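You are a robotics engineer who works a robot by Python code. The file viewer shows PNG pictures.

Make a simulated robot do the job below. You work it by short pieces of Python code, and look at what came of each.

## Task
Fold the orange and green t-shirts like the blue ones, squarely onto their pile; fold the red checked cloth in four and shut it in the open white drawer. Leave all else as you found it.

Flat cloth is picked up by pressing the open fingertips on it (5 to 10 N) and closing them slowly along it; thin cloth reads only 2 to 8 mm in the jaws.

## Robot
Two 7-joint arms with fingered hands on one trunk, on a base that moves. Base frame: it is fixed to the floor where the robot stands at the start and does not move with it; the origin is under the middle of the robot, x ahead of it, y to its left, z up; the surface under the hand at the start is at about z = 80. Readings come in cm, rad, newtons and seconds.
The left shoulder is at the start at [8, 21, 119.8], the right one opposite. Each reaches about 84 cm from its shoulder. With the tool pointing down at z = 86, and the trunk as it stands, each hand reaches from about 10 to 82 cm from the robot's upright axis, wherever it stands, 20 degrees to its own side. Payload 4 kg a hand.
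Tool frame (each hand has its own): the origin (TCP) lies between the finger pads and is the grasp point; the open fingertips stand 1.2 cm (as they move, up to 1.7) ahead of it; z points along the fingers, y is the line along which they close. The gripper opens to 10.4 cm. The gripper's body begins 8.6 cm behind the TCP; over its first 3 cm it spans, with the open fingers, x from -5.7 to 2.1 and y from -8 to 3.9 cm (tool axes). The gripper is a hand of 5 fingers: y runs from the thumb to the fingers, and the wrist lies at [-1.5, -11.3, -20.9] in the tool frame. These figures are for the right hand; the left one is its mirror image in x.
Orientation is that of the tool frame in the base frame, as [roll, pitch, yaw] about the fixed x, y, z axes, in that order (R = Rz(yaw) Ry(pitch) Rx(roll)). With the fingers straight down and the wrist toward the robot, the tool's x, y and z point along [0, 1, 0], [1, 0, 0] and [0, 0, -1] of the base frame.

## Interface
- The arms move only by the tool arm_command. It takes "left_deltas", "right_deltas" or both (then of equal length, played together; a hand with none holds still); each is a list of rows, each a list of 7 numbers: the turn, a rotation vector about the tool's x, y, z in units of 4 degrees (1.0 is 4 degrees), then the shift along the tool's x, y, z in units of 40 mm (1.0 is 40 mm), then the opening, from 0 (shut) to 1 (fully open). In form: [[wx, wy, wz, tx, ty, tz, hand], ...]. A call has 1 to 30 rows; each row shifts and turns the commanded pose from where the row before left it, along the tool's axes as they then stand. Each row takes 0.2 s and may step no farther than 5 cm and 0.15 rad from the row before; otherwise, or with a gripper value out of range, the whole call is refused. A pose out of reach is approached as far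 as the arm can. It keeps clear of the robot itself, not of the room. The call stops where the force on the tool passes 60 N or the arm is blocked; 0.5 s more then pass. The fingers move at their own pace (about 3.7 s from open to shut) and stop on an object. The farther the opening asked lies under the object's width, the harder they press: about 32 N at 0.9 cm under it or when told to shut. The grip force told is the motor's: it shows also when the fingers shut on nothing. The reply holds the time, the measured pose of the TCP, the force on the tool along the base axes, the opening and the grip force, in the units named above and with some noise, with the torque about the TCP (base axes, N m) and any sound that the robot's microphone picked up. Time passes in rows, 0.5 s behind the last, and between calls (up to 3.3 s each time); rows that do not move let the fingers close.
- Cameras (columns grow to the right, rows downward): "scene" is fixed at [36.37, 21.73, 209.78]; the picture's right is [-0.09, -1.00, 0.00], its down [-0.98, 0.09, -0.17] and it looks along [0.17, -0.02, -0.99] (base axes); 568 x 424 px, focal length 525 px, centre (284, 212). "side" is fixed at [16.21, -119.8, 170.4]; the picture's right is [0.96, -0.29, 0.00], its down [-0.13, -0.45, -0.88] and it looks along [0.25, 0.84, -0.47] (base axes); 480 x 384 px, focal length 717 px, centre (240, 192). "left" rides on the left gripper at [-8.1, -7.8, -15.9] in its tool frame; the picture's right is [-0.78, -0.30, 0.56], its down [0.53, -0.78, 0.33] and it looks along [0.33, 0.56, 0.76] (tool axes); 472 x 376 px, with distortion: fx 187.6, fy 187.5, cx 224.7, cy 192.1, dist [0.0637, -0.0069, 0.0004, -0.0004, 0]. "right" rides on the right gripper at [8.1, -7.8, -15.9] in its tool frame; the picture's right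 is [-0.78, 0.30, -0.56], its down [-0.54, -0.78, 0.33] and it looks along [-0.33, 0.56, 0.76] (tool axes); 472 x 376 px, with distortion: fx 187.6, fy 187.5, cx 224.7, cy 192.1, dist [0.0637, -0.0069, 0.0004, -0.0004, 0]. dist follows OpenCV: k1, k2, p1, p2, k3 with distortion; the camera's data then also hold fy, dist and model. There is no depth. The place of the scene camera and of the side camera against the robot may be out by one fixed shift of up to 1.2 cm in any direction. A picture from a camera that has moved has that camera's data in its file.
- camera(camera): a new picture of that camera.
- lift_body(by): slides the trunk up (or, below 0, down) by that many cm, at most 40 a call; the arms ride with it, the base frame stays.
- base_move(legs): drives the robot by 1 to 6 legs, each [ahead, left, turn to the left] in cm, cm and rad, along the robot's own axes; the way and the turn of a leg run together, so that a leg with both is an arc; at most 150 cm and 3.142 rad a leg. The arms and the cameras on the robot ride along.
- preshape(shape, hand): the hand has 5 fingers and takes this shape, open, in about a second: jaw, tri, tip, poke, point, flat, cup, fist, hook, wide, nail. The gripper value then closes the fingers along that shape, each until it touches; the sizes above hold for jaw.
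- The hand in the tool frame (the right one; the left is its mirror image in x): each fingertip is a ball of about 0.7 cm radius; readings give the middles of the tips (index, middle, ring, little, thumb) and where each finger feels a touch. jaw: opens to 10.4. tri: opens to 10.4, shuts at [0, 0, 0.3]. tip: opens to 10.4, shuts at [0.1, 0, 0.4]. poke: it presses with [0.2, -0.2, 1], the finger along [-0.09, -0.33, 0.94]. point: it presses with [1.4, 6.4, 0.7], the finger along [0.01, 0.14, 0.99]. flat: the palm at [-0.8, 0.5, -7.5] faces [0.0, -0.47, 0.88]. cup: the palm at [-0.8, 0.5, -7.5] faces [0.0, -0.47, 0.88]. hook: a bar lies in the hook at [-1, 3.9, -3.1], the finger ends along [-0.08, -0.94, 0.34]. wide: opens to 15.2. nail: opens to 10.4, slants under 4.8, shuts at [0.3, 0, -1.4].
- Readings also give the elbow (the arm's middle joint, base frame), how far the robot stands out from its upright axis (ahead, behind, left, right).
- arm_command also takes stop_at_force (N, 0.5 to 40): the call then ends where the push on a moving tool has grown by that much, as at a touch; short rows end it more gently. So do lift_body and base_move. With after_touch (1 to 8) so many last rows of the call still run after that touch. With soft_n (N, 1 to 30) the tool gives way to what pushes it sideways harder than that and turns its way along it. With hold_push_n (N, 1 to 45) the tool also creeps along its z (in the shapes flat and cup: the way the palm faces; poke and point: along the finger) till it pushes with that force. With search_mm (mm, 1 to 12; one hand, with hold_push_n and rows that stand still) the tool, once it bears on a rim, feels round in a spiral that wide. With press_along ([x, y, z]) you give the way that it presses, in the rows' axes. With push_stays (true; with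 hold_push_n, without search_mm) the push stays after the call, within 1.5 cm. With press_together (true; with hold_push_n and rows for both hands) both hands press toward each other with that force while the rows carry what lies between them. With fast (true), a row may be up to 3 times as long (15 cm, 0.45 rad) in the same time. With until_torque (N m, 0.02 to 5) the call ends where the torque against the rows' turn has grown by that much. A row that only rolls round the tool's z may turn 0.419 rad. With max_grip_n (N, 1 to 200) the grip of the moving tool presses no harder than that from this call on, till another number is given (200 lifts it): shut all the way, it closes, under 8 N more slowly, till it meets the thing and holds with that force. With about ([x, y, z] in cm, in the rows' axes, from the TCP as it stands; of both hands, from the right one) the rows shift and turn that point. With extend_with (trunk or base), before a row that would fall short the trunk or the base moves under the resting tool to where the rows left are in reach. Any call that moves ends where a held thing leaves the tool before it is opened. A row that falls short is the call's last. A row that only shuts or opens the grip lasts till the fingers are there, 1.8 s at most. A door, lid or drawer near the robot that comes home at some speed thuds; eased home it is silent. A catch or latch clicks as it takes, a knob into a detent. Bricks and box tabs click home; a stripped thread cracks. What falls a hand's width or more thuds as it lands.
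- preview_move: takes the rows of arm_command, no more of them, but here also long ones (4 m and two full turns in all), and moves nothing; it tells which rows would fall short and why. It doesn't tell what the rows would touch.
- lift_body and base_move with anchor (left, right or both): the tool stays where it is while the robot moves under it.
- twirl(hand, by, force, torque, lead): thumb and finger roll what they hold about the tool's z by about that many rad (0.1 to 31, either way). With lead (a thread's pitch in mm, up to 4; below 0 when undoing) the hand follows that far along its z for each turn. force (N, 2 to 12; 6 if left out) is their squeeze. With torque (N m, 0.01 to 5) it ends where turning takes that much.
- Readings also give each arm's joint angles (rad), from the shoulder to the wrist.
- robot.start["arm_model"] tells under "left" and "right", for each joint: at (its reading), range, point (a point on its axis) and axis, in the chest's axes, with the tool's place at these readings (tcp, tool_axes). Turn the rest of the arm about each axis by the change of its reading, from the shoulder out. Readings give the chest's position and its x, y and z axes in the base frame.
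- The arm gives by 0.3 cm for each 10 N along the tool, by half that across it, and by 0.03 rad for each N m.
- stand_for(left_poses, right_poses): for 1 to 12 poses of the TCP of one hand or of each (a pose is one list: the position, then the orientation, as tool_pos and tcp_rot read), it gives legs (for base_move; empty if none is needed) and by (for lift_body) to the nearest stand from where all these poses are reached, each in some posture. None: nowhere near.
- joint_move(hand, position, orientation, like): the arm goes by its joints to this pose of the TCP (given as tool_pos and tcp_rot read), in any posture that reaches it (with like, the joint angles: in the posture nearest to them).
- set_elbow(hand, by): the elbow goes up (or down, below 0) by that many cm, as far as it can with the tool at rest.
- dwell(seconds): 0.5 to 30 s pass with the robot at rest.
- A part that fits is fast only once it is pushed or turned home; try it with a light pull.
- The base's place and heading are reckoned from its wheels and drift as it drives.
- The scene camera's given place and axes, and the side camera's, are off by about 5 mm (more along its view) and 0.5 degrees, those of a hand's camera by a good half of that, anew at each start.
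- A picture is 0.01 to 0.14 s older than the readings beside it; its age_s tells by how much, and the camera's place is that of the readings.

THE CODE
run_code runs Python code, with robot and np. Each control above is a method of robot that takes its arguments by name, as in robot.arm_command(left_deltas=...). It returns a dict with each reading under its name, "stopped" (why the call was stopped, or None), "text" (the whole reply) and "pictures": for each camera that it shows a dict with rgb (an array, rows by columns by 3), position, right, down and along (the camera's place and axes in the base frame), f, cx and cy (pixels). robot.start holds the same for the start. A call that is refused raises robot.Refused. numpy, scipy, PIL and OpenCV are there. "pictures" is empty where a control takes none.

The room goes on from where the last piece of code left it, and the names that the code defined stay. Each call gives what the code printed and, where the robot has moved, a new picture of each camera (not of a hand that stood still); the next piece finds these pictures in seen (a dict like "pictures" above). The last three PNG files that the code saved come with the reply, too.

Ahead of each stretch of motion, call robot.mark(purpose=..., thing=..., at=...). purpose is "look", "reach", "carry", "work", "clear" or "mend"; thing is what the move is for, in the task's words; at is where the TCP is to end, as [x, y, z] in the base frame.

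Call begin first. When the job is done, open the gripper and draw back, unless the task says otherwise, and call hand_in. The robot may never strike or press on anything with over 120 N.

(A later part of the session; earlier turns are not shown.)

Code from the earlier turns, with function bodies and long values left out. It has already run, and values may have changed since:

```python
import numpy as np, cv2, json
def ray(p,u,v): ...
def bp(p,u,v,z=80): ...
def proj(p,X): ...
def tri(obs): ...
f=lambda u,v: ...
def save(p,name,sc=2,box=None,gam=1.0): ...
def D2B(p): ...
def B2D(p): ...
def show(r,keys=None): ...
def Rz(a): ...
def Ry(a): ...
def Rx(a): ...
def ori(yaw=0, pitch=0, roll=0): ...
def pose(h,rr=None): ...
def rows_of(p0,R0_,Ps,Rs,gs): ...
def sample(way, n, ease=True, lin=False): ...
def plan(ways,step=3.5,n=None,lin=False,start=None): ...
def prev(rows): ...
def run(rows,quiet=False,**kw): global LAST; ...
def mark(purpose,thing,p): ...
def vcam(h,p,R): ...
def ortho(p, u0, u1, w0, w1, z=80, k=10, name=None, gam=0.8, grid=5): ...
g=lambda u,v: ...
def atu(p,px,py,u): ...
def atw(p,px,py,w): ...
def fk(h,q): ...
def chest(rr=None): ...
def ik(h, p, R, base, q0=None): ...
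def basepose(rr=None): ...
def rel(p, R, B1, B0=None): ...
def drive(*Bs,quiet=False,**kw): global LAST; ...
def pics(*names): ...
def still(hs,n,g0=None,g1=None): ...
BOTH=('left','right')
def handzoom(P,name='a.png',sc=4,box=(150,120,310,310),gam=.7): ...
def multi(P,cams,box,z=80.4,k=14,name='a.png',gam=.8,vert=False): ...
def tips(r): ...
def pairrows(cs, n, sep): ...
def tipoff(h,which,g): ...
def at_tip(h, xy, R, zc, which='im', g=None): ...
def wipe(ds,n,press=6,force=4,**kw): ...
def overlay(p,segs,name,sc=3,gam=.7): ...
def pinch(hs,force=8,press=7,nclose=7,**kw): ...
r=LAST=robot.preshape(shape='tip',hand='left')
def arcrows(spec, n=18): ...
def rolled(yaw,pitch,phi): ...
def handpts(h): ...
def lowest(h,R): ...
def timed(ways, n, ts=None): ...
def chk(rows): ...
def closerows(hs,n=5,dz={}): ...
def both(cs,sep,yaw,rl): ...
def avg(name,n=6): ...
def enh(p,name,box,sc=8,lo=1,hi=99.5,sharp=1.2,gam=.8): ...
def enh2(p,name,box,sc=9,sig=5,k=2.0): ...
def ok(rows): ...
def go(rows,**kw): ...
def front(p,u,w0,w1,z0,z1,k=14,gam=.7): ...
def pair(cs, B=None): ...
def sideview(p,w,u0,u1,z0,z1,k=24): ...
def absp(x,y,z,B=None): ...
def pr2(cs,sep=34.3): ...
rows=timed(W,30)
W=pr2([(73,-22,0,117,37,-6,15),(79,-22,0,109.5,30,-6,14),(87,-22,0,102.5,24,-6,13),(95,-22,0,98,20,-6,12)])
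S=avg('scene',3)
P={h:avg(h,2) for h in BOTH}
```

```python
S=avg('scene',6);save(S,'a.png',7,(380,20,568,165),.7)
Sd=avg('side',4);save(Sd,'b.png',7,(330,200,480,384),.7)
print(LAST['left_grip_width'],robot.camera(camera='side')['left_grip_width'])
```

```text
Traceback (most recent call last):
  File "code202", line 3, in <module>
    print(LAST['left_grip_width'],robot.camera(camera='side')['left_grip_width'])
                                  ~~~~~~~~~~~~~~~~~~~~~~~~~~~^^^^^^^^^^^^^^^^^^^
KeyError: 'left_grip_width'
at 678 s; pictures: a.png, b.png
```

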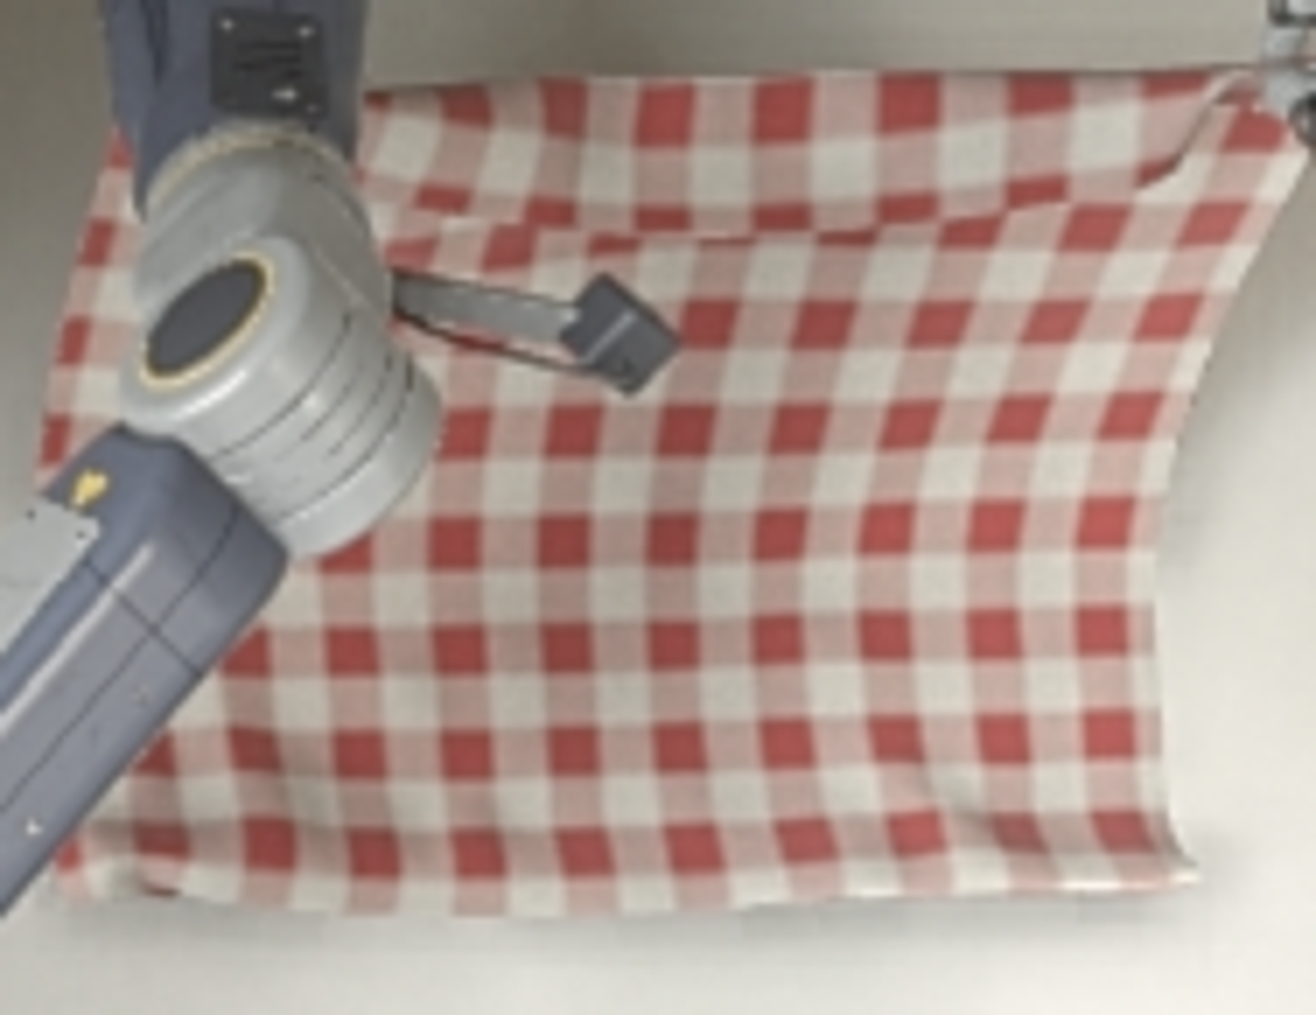

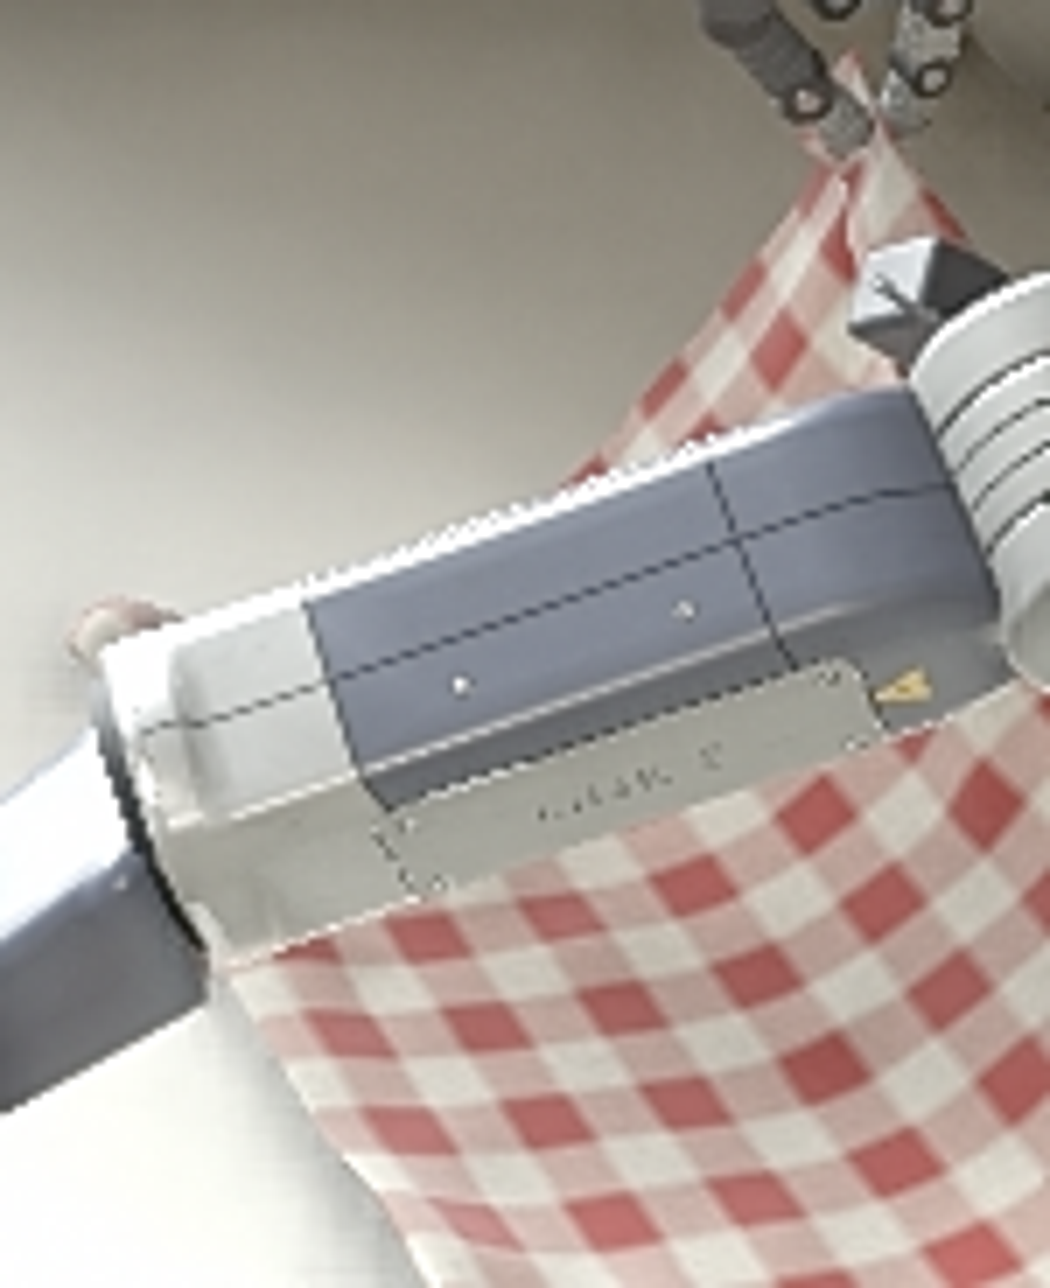

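```python
mark('mend','red checked cloth',(52,-5,116))
W=pr2([(86,-22,0,105,25,-6,13),(76,-22,0,113,32,-6,14),(69,-22,0,116.5,37,-6,15)])
r=go(timed(W,16))
if not r['stopped']:
    drive((6.5,-8.8,0))
    robot.dwell(seconds=0.8)
P={h:avg(h,1) for h in BOTH}
handzoom(P,'b.png',sc=2,box=(0,0,472,376),gam=.7)
save(pics('side')['side'],'a.png',3,(140,100,380,384))
```

```text
stopped None t 681.6 base [22.69, -11.03, -0.097] chest [22.75, -11.43, 119.76] out [47.0, 27.0, 36.0, 41.0]
left D [ 69.02  -4.88 116.51] rot [2.499, -0.004, 1.37] F [-1.7, -0.7, -1.9] w 0.43 gf 4.1 elb [ 57.85  20.04 107.9 ] q [0.239, 1.201, -0.988, 2.272, 0.131, -1.953, 0.941]
right D [ 69.   -39.03 116.48] rot [2.496, 0.004, 1.728] F [0.5, 1.3, -1.7] w 1.11 gf 10.2 elb [ 46.9 -41.7  96.7] q [0.656, 0.761, 0.108, 2.194, 0.929, -1.799, -0.209]
stopped None t 683.6 base [5.68, -9.64, -0.093] chest [5.6, -9.9, 119.76] out [47.0, 27.0, 36.0, 41.0]
left D [ 51.77  -4.94 116.59] rot [2.498, -0.004, 1.37] F [-0.6, -0.4, -1.6] w 0.43 gf 5.0 elb [ 40.67  19.99 107.9 ] q [0.239, 1.201, -0.988, 2.274, 0.131, -1.953, 0.941]
right D [ 51.79 -39.12 116.57] rot [2.494, 0.004, 1.73] F [0.6, 0.4, -0.1] w 1.11 gf 9.7 elb [ 29.85 -41.83  96.7 ] q [0.658, 0.763, 0.108, 2.196, 0.93, -1.801, -0.208]
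base D [ 6.58 -9.05  0.17]
at 686 s; pictures: scene, right, left, side, b.png, a.png
```

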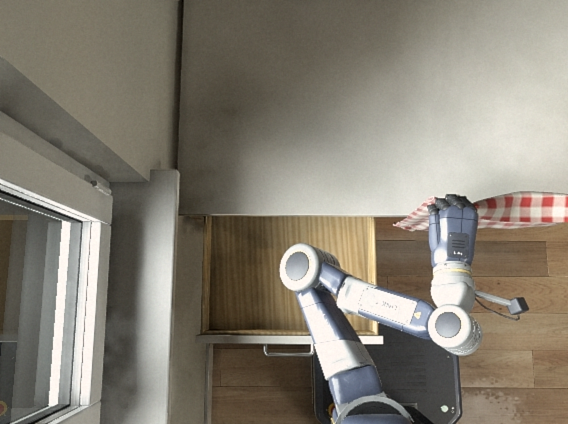

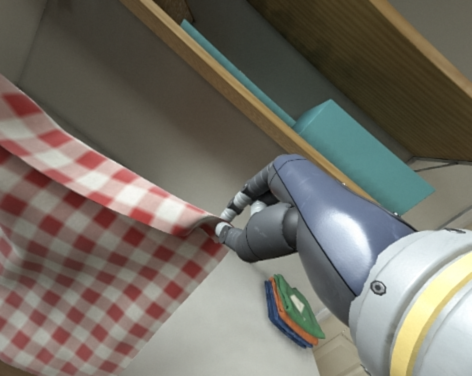

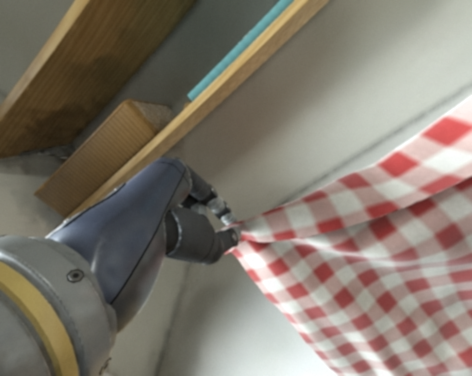

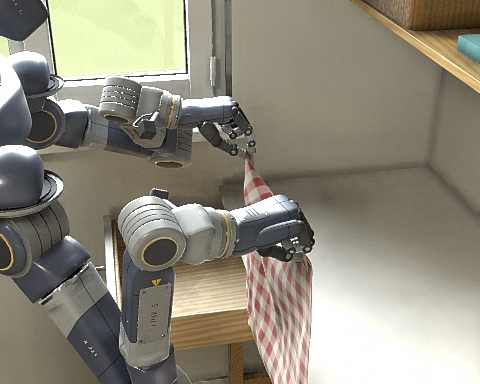

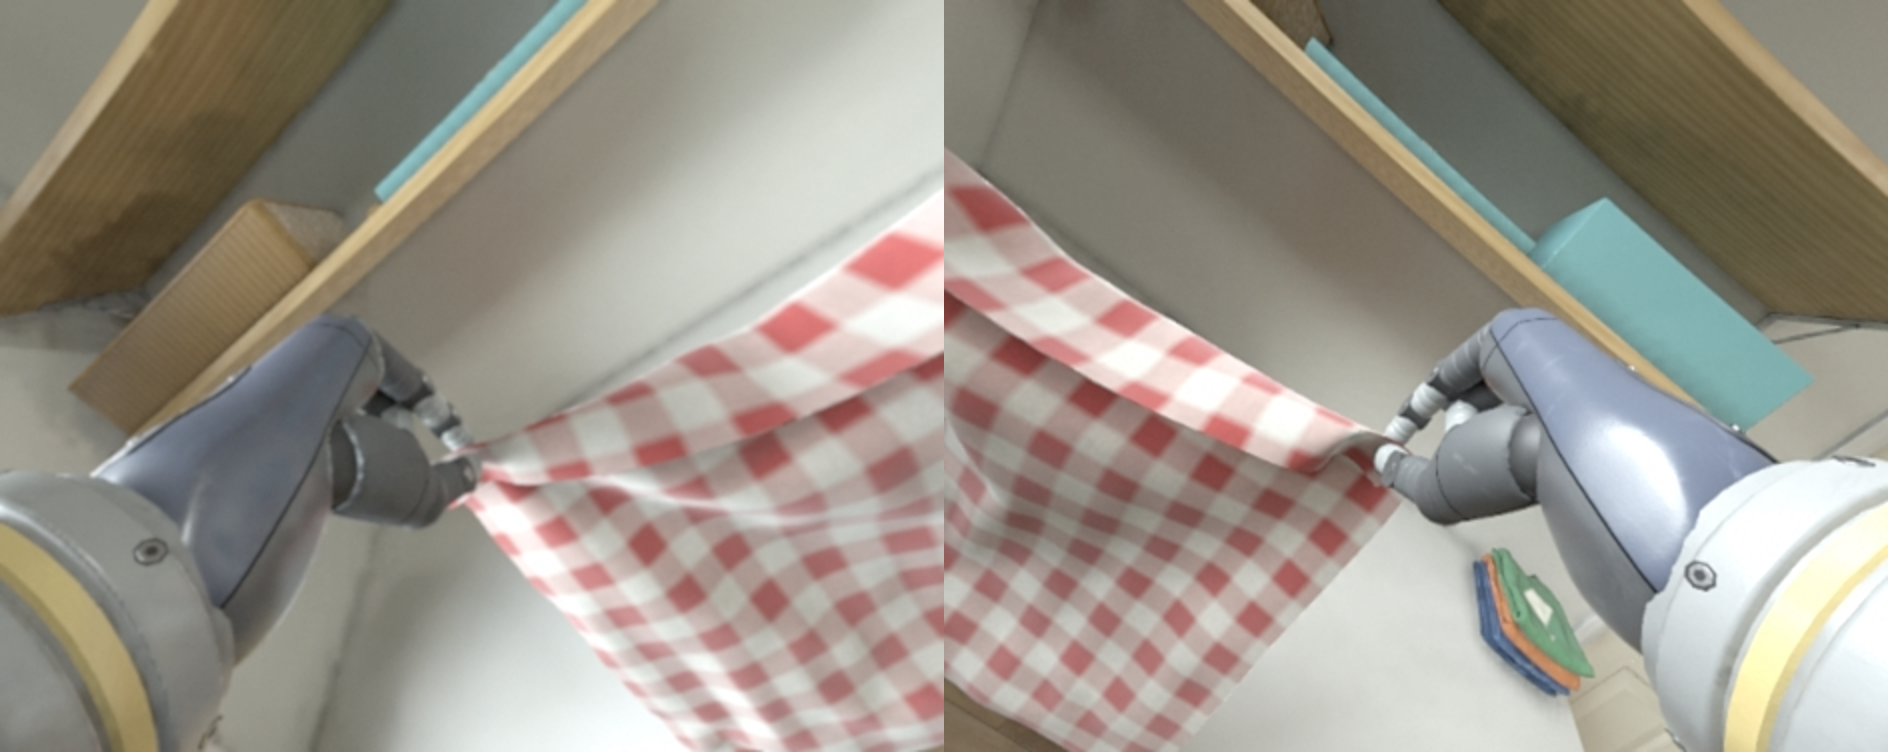

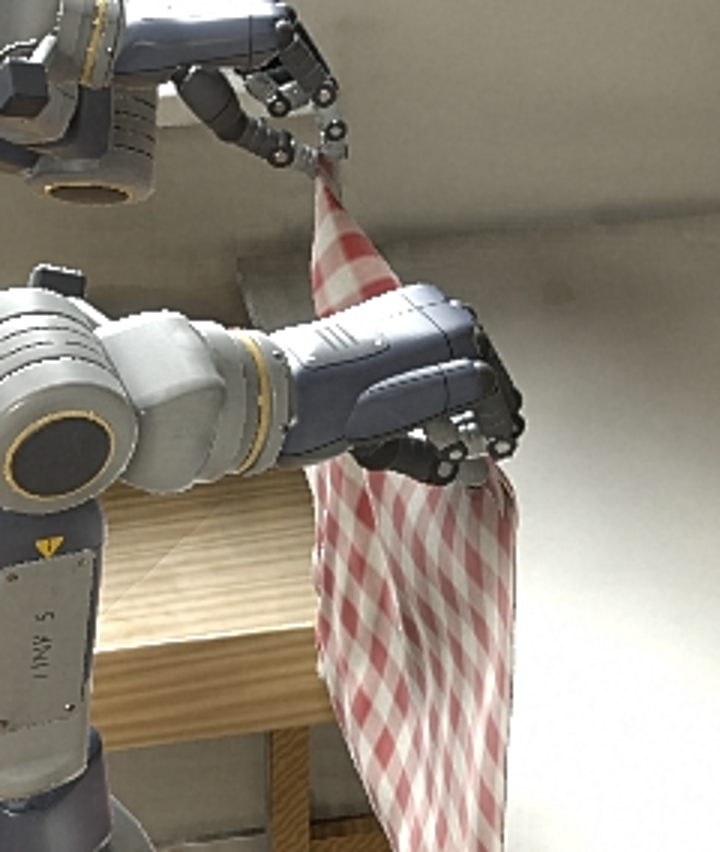

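```python
mark('work','red checked cloth',(85,-5,97))
W=pr2([(54,-22,0,110,32,-6,14),(62,-22,0,103,28,-6,14),(74,-22,0,99,27,-6,13),(85.5,-22,0,97.5,30,-6,12)])
r=go(timed(W,20))
S=avg('scene',2);P={h:avg(h,1) for h in BOTH};P['scene']=S
handzoom(P,'b.png',sc=2,box=(0,0,472,376),gam=.7)
ortho(S,50,105,-50,8,z=80.2,k=16,name='a.png',gam=.7);
```

```text
stopped None t 690.2 base [5.68, -9.63, -0.093] chest [5.92, -9.92, 119.79] out [81.0, 27.0, 34.0, 41.0]
left D [85.61 -4.79 97.41] rot [2.623, 0.0, 1.372] F [-1.4, -0.7, -1.8] w 0.11 gf 4.8 elb [ 41.19  16.72 107.3 ] q [0.113, 1.171, -1.072, 0.824, 0.175, -0.66, 0.855]
right D [ 85.59 -39.16  97.49] rot [2.616, 0.003, 1.681] F [-1.3, 1.0, -1.2] w 1.11 gf 10.1 elb [ 37.56 -37.47 102.  ] q [0.3, 1.004, -0.059, 0.777, 0.691, -0.754, -0.689]
at 691 s; pictures: scene, right, left, side, b.png, a.png
```

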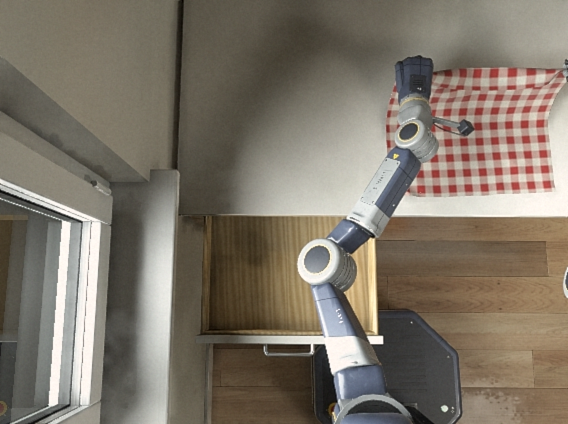

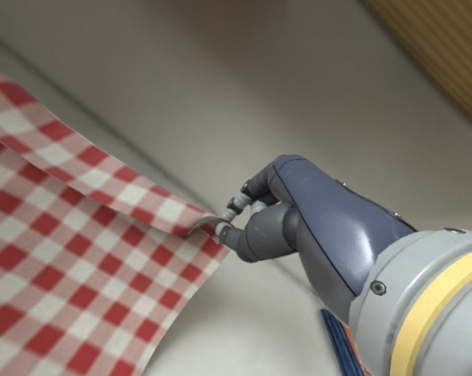

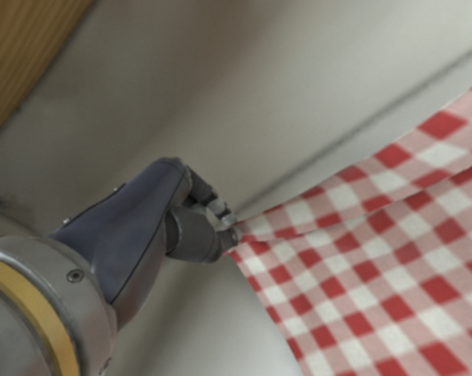

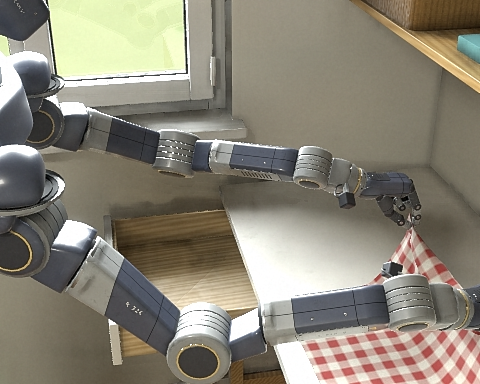

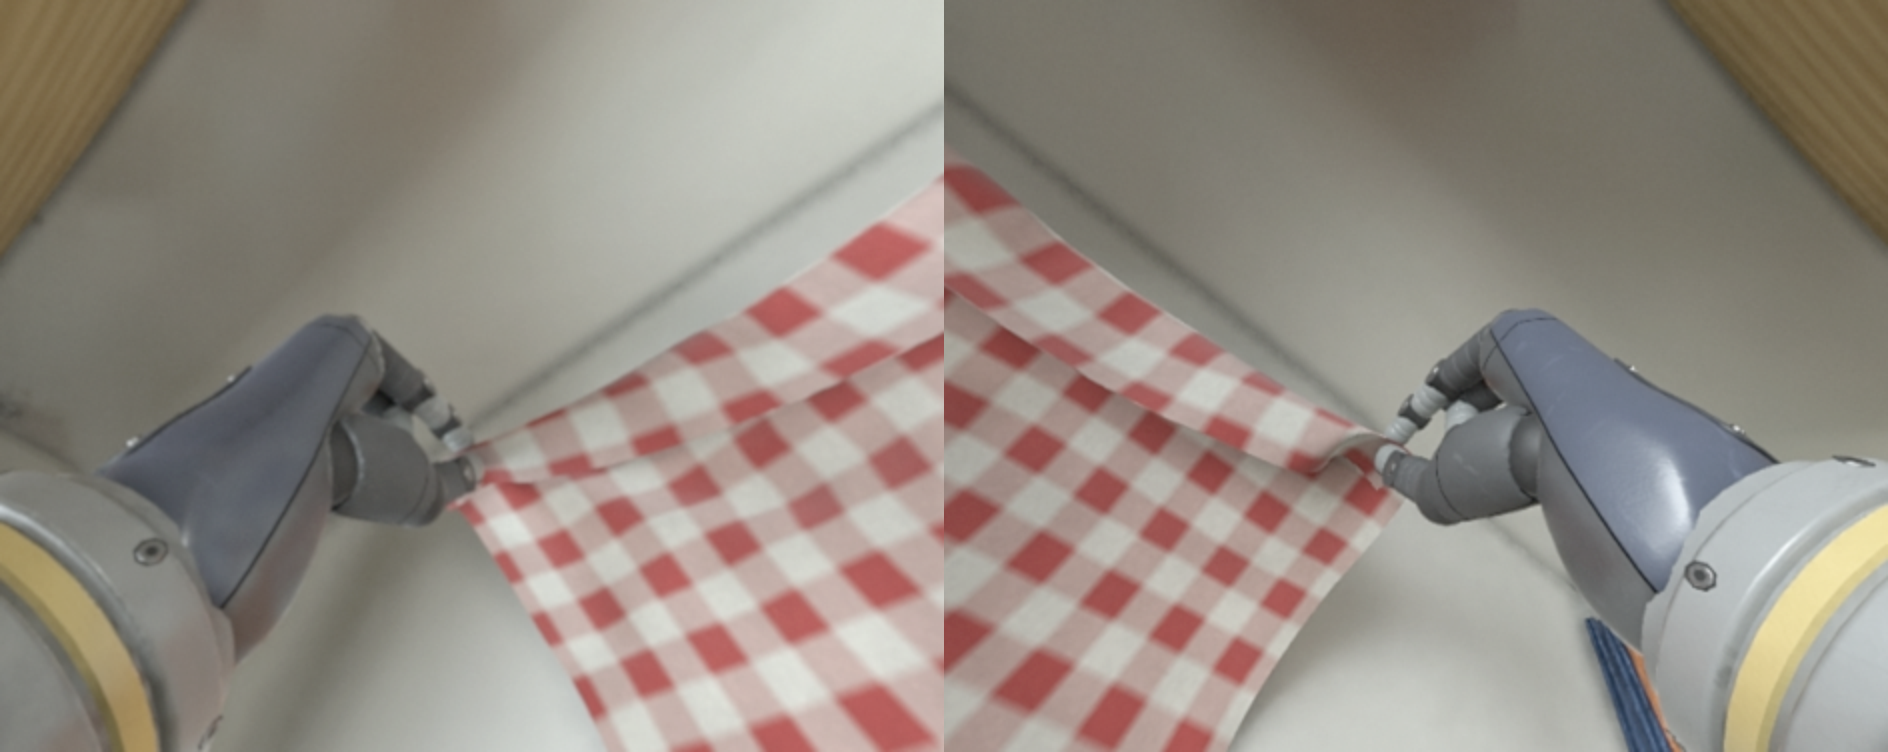

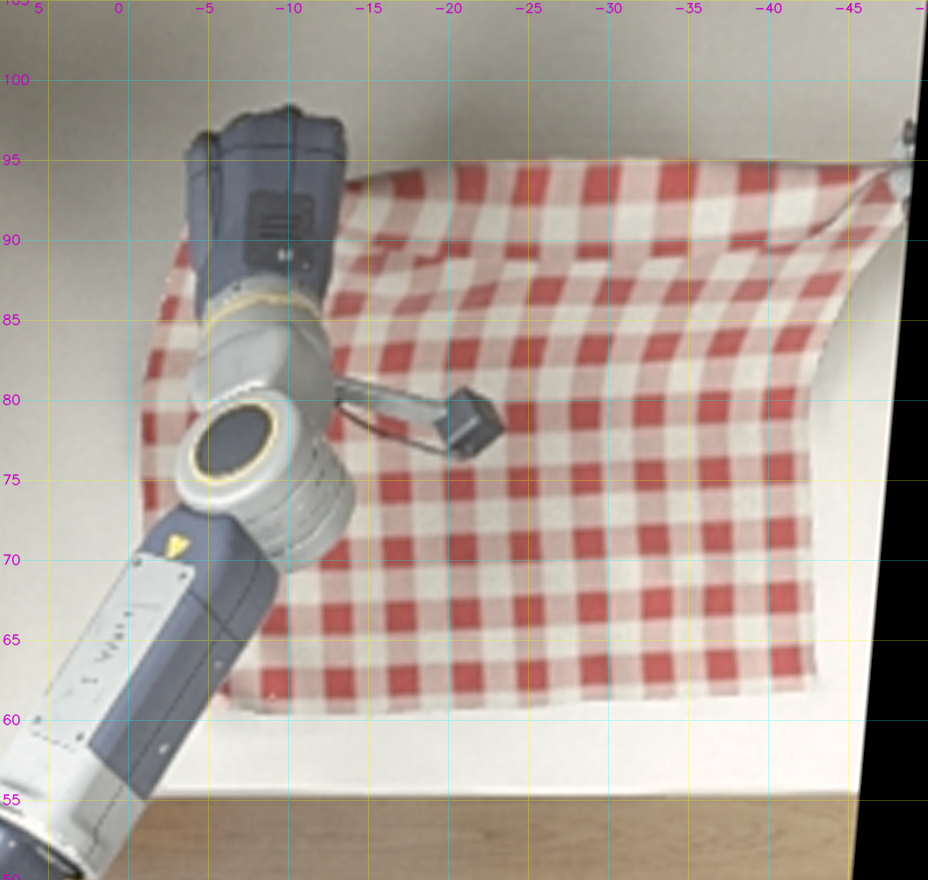

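```python
mark('work','red checked cloth',(64,-5,88.5))
W=pr2([(78,-22,1,97.2,33,-6,12),(70.5,-22.1,2,93.8,37,-5,13),(64.8,-22.1,2.3,88.3,40,-4,14)])
r=go(timed(W,14))
S=avg('scene',2);P={h:avg(h,1) for h in BOTH};P['scene']=S
handzoom(P,'b.png',sc=2,box=(0,0,472,376),gam=.7)
multi(P,['scene','left','right'],(52,92,-48,4),z=80.2,k=12,name='a.png',gam=.7)
save(pics('side')['side'],'c.png',5,(250,230,480,384))
```

```text
stopped None t 694.0 base [5.68, -9.63, -0.093] chest [5.75, -9.89, 119.74] out [61.0, 27.0, 36.0, 42.0]
left D [64.14 -5.07 88.14] rot [2.443, -0.001, 1.399] F [-1.7, 0.1, -1.2] w 0.12 gf 4.4 elb [22.25 20.33 92.  ] q [0.649, 0.401, -1.436, 1.627, -0.75, -0.806, 1.196]
right D [ 65.47 -39.25  88.32] rot [2.445, -0.001, 1.722] F [0.0, 1.0, -0.2] w 1.11 gf 10.3 elb [ 18.48 -32.28  90.  ] q [0.487, 0.216, 0.007, 1.529, 1.084, -0.838, -1.105]
at 695 s; pictures: scene, right, left, side, b.png, a.png, c.png
```

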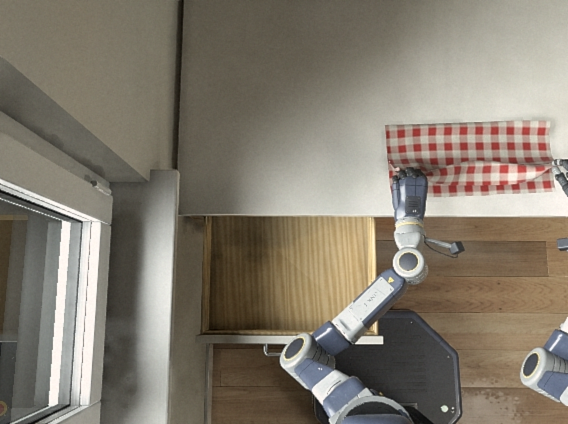

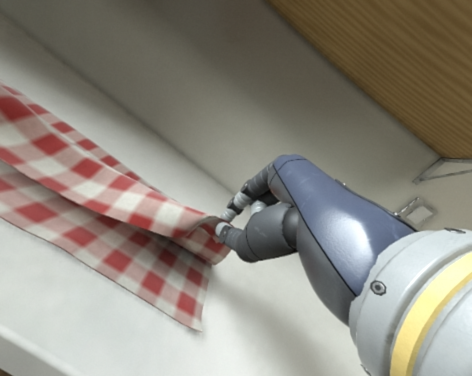

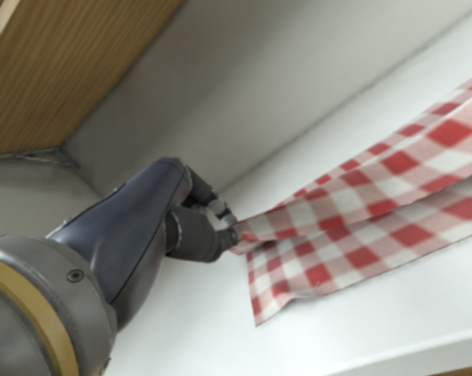

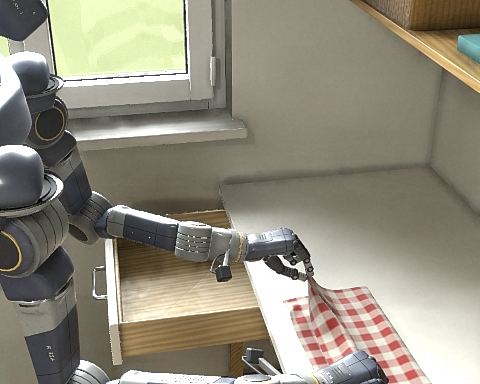

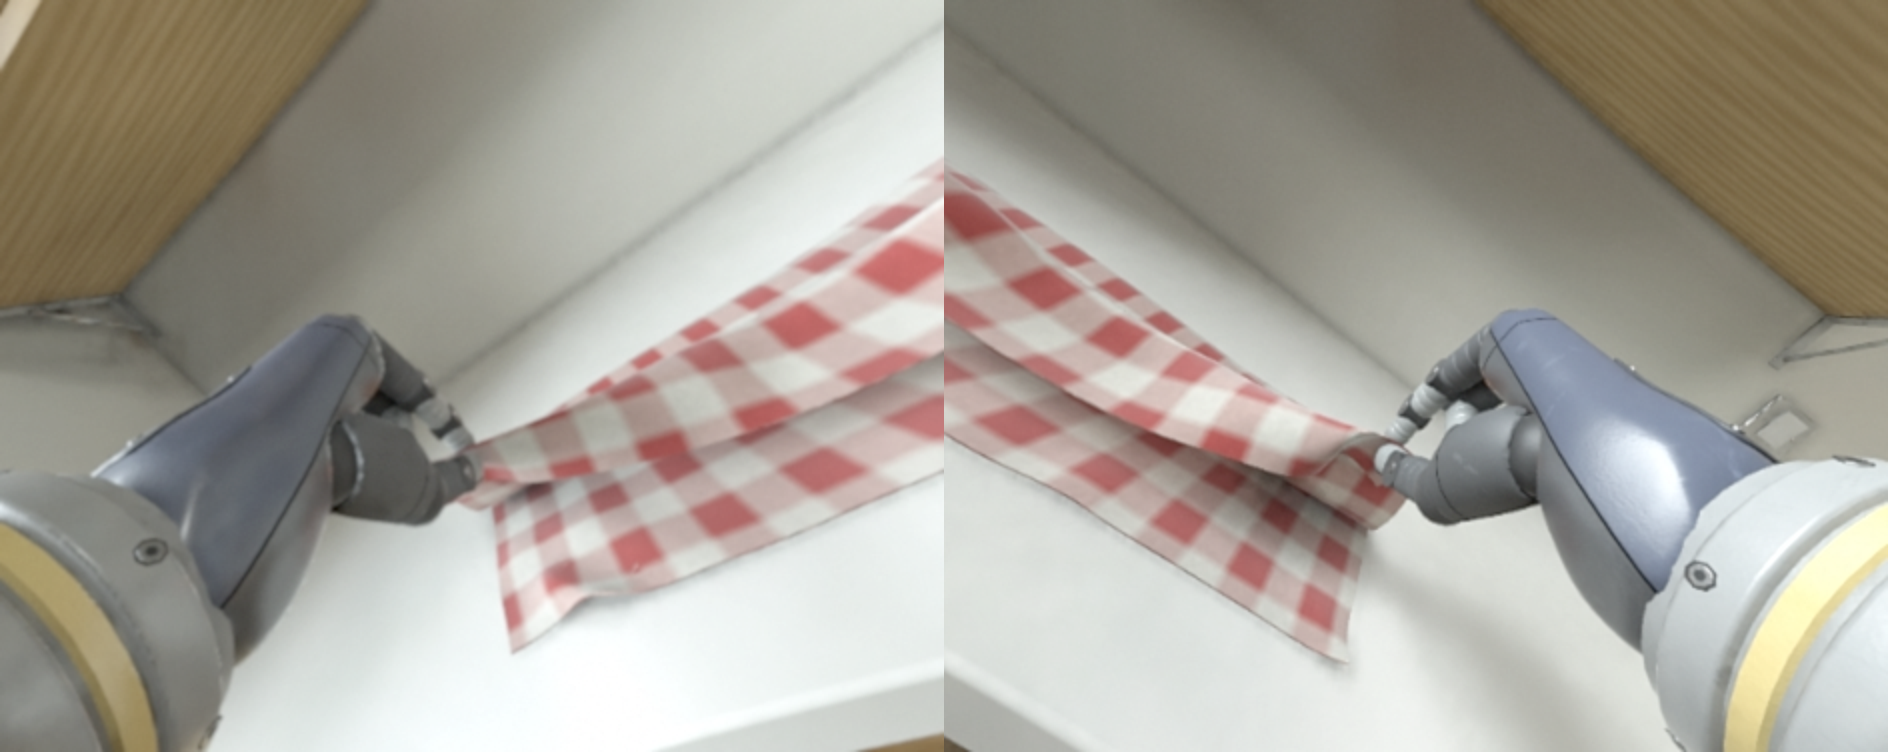

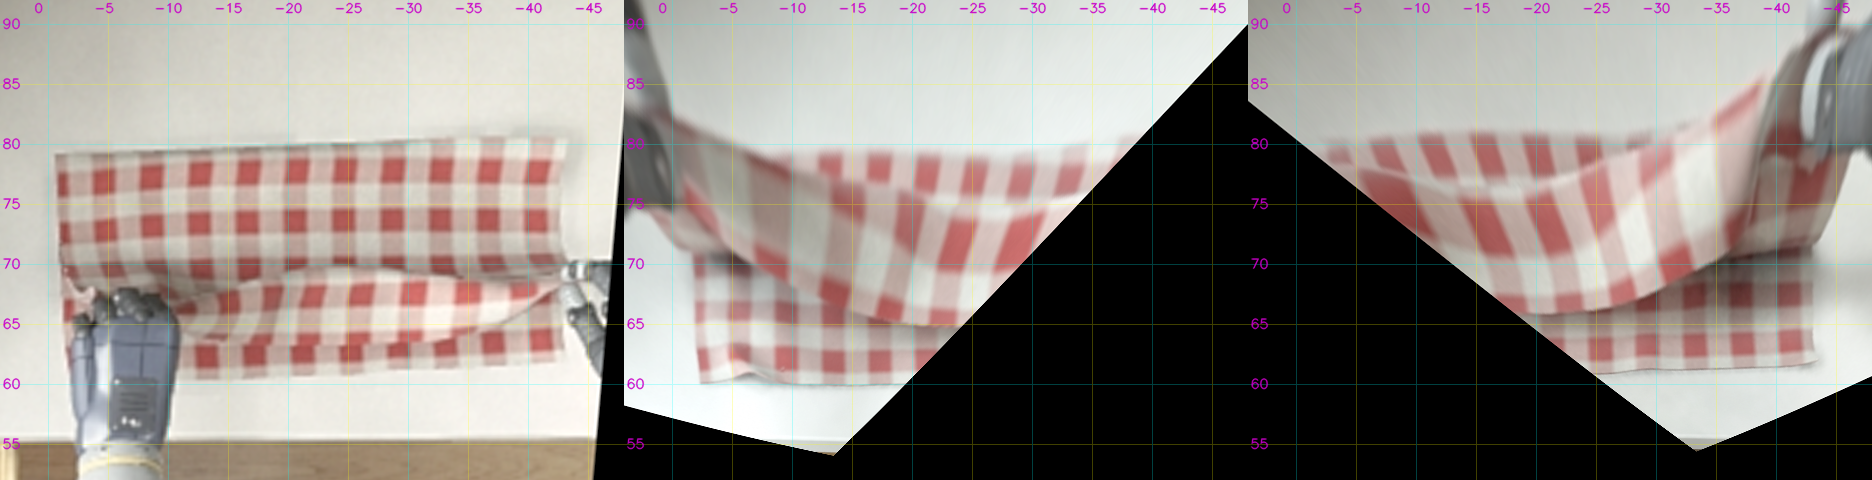

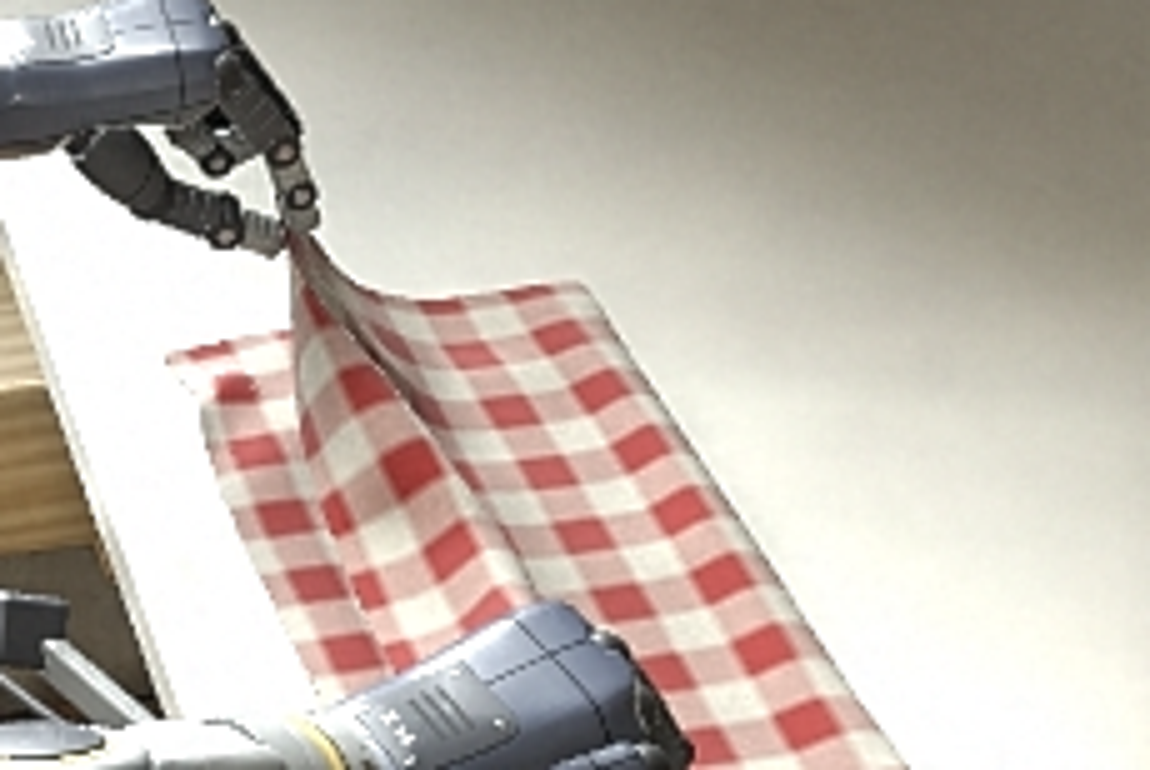

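```python
mark('mend','red checked cloth',(65,-5,87.5))
W=pr2([(70.5,-22.1,2.3,93.8,37,-5,13),(78,-22.1,2.3,96.8,34,-5,13),(84,-22.1,2.3,95.7,32,-5,13),(78.5,-22.1,2.3,95.6,34,-5,13),(71.5,-22.1,2.3,92.6,37,-5,13),(66,-22.1,2.3,87.6,40,-4,14)])
r=go(timed(W,26))
S=avg('scene',2);P={h:avg(h,1) for h in BOTH};P['scene']=S
handzoom(P,'b.png',sc=2,box=(0,0,472,376),gam=.7)
multi(P,['scene','left','right'],(52,92,-48,4),z=80.2,k=12,name='a.png',gam=.7)
save(pics('side')['side'],'c.png',5,(250,230,480,384))
```

```text
stopped None t 701.1 base [5.68, -9.63, -0.093] chest [5.74, -9.89, 119.71] out [62.0, 27.0, 36.0, 42.0]
left D [65.29 -4.84 87.67] rot [2.44, 0.0, 1.41] F [-1.0, -0.5, -1.9] w 0.06 gf 4.4 elb [22.89 19.99 92.1 ] q [0.597, 0.412, -1.379, 1.578, -0.763, -0.791, 1.222]
right D [ 66.68 -39.27  87.59] rot [2.447, -0.004, 1.715] F [0.3, 1.5, 0.1] w 1.11 gf 10.3 elb [ 19.21 -32.61  90.1 ] q [0.468, 0.244, 0.007, 1.473, 1.089, -0.803, -1.119]
at 703 s; pictures: scene, right, left, side, b.png, a.png, c.png
```

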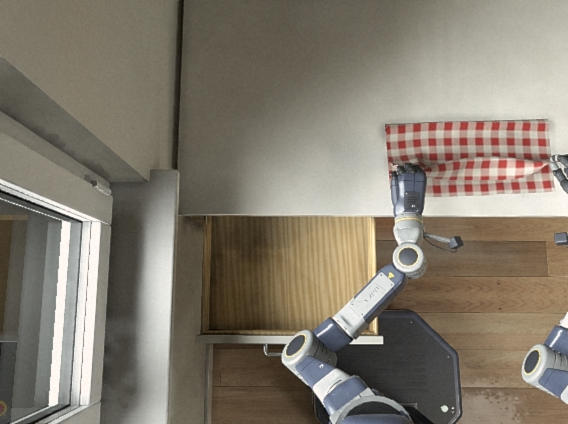

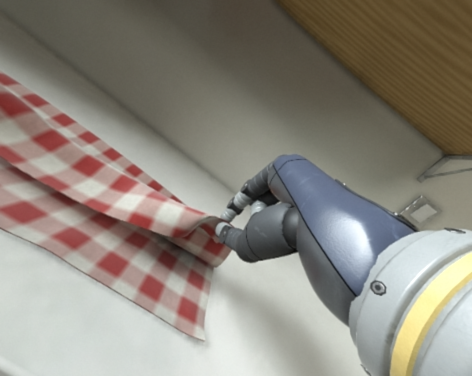

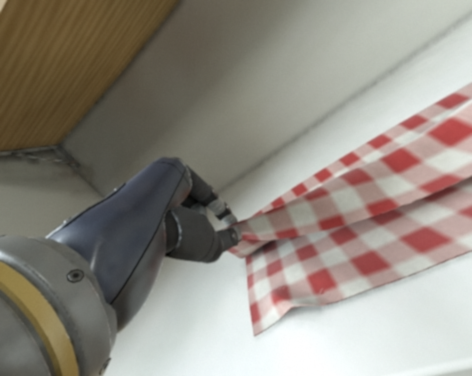

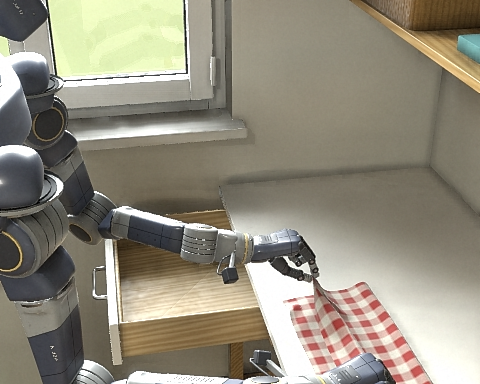

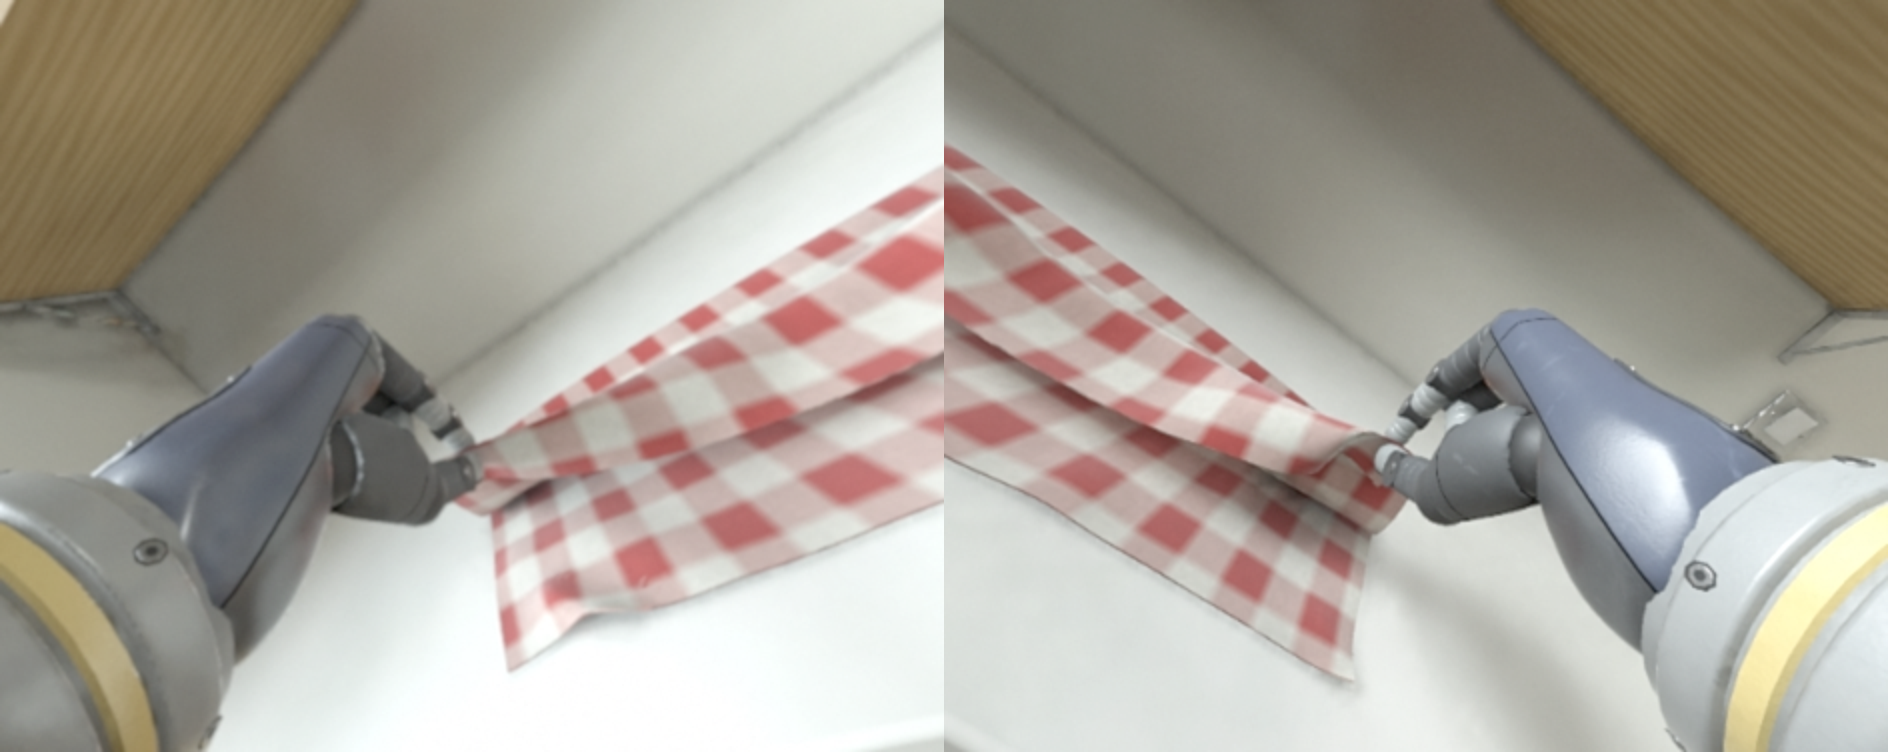

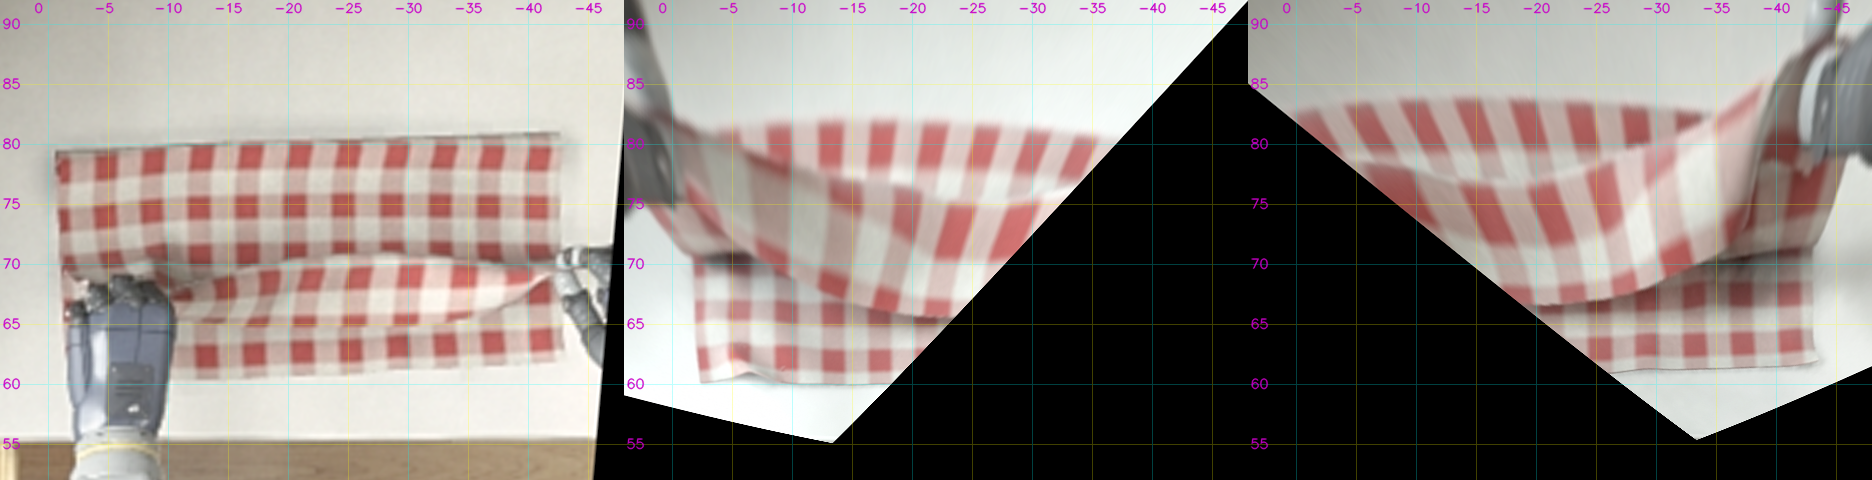

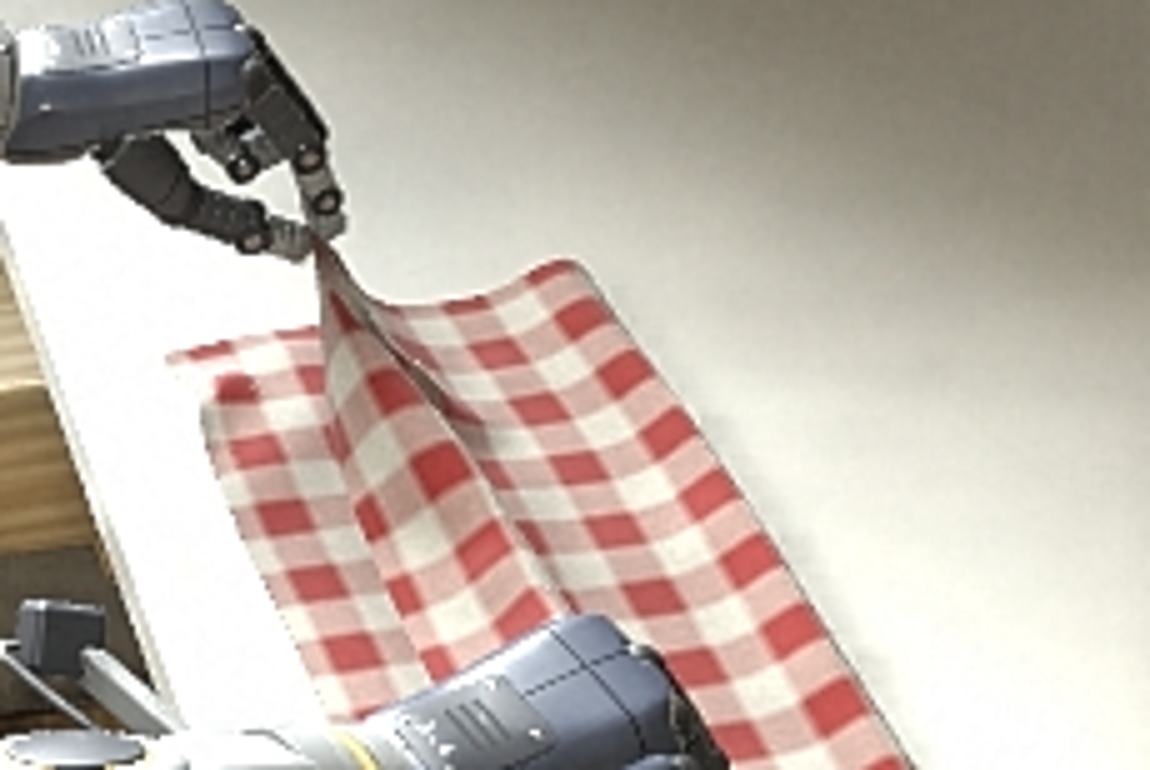

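```python
W=pr2([(71.5,-22.1,2.3,92.6,37,-5,13),(78.5,-22.1,2.3,95.2,34,-5,13),(84,-22.1,2.3,94.2,32,-5,13),(79.5,-22.1,2.3,94.1,34,-5,13),(72.5,-22.1,2.3,91.8,37,-5,13),(66.5,-22.1,2.3,87.2,40,-4,14)])
r=go(timed(W,24))
S=avg('scene',2);P={h:avg(h,1) for h in BOTH};P['scene']=S
handzoom(P,'b.png',sc=2,box=(0,0,472,376),gam=.7)
multi(P,['scene','left','right'],(52,92,-48,4),z=80.2,k=12,name='a.png',gam=.7)
save(pics('side')['side'],'c.png',5,(250,230,480,384))
```

```text
stopped None t 708.3 base [5.68, -9.63, -0.093] chest [5.75, -9.9, 119.8] out [62.0, 27.0, 36.0, 42.0]
left D [65.8  -4.97 87.15] rot [2.447, 0.003, 1.401] F [-1.5, -0.7, -1.8] w 0.05 gf 4.6 elb [23.1  19.91 92.2 ] q [0.578, 0.419, -1.356, 1.55, -0.754, -0.766, 1.227]
right D [ 67.22 -39.21  87.21] rot [2.44, 0.004, 1.717] F [-0.8, 1.3, -0.2] w 1.11 gf 10.2 elb [ 19.42 -32.69  90.3 ] q [0.457, 0.253, 0.012, 1.443, 1.112, -0.784, -1.155]
at 709 s; pictures: scene, right, left, side, b.png, a.png, c.png
```

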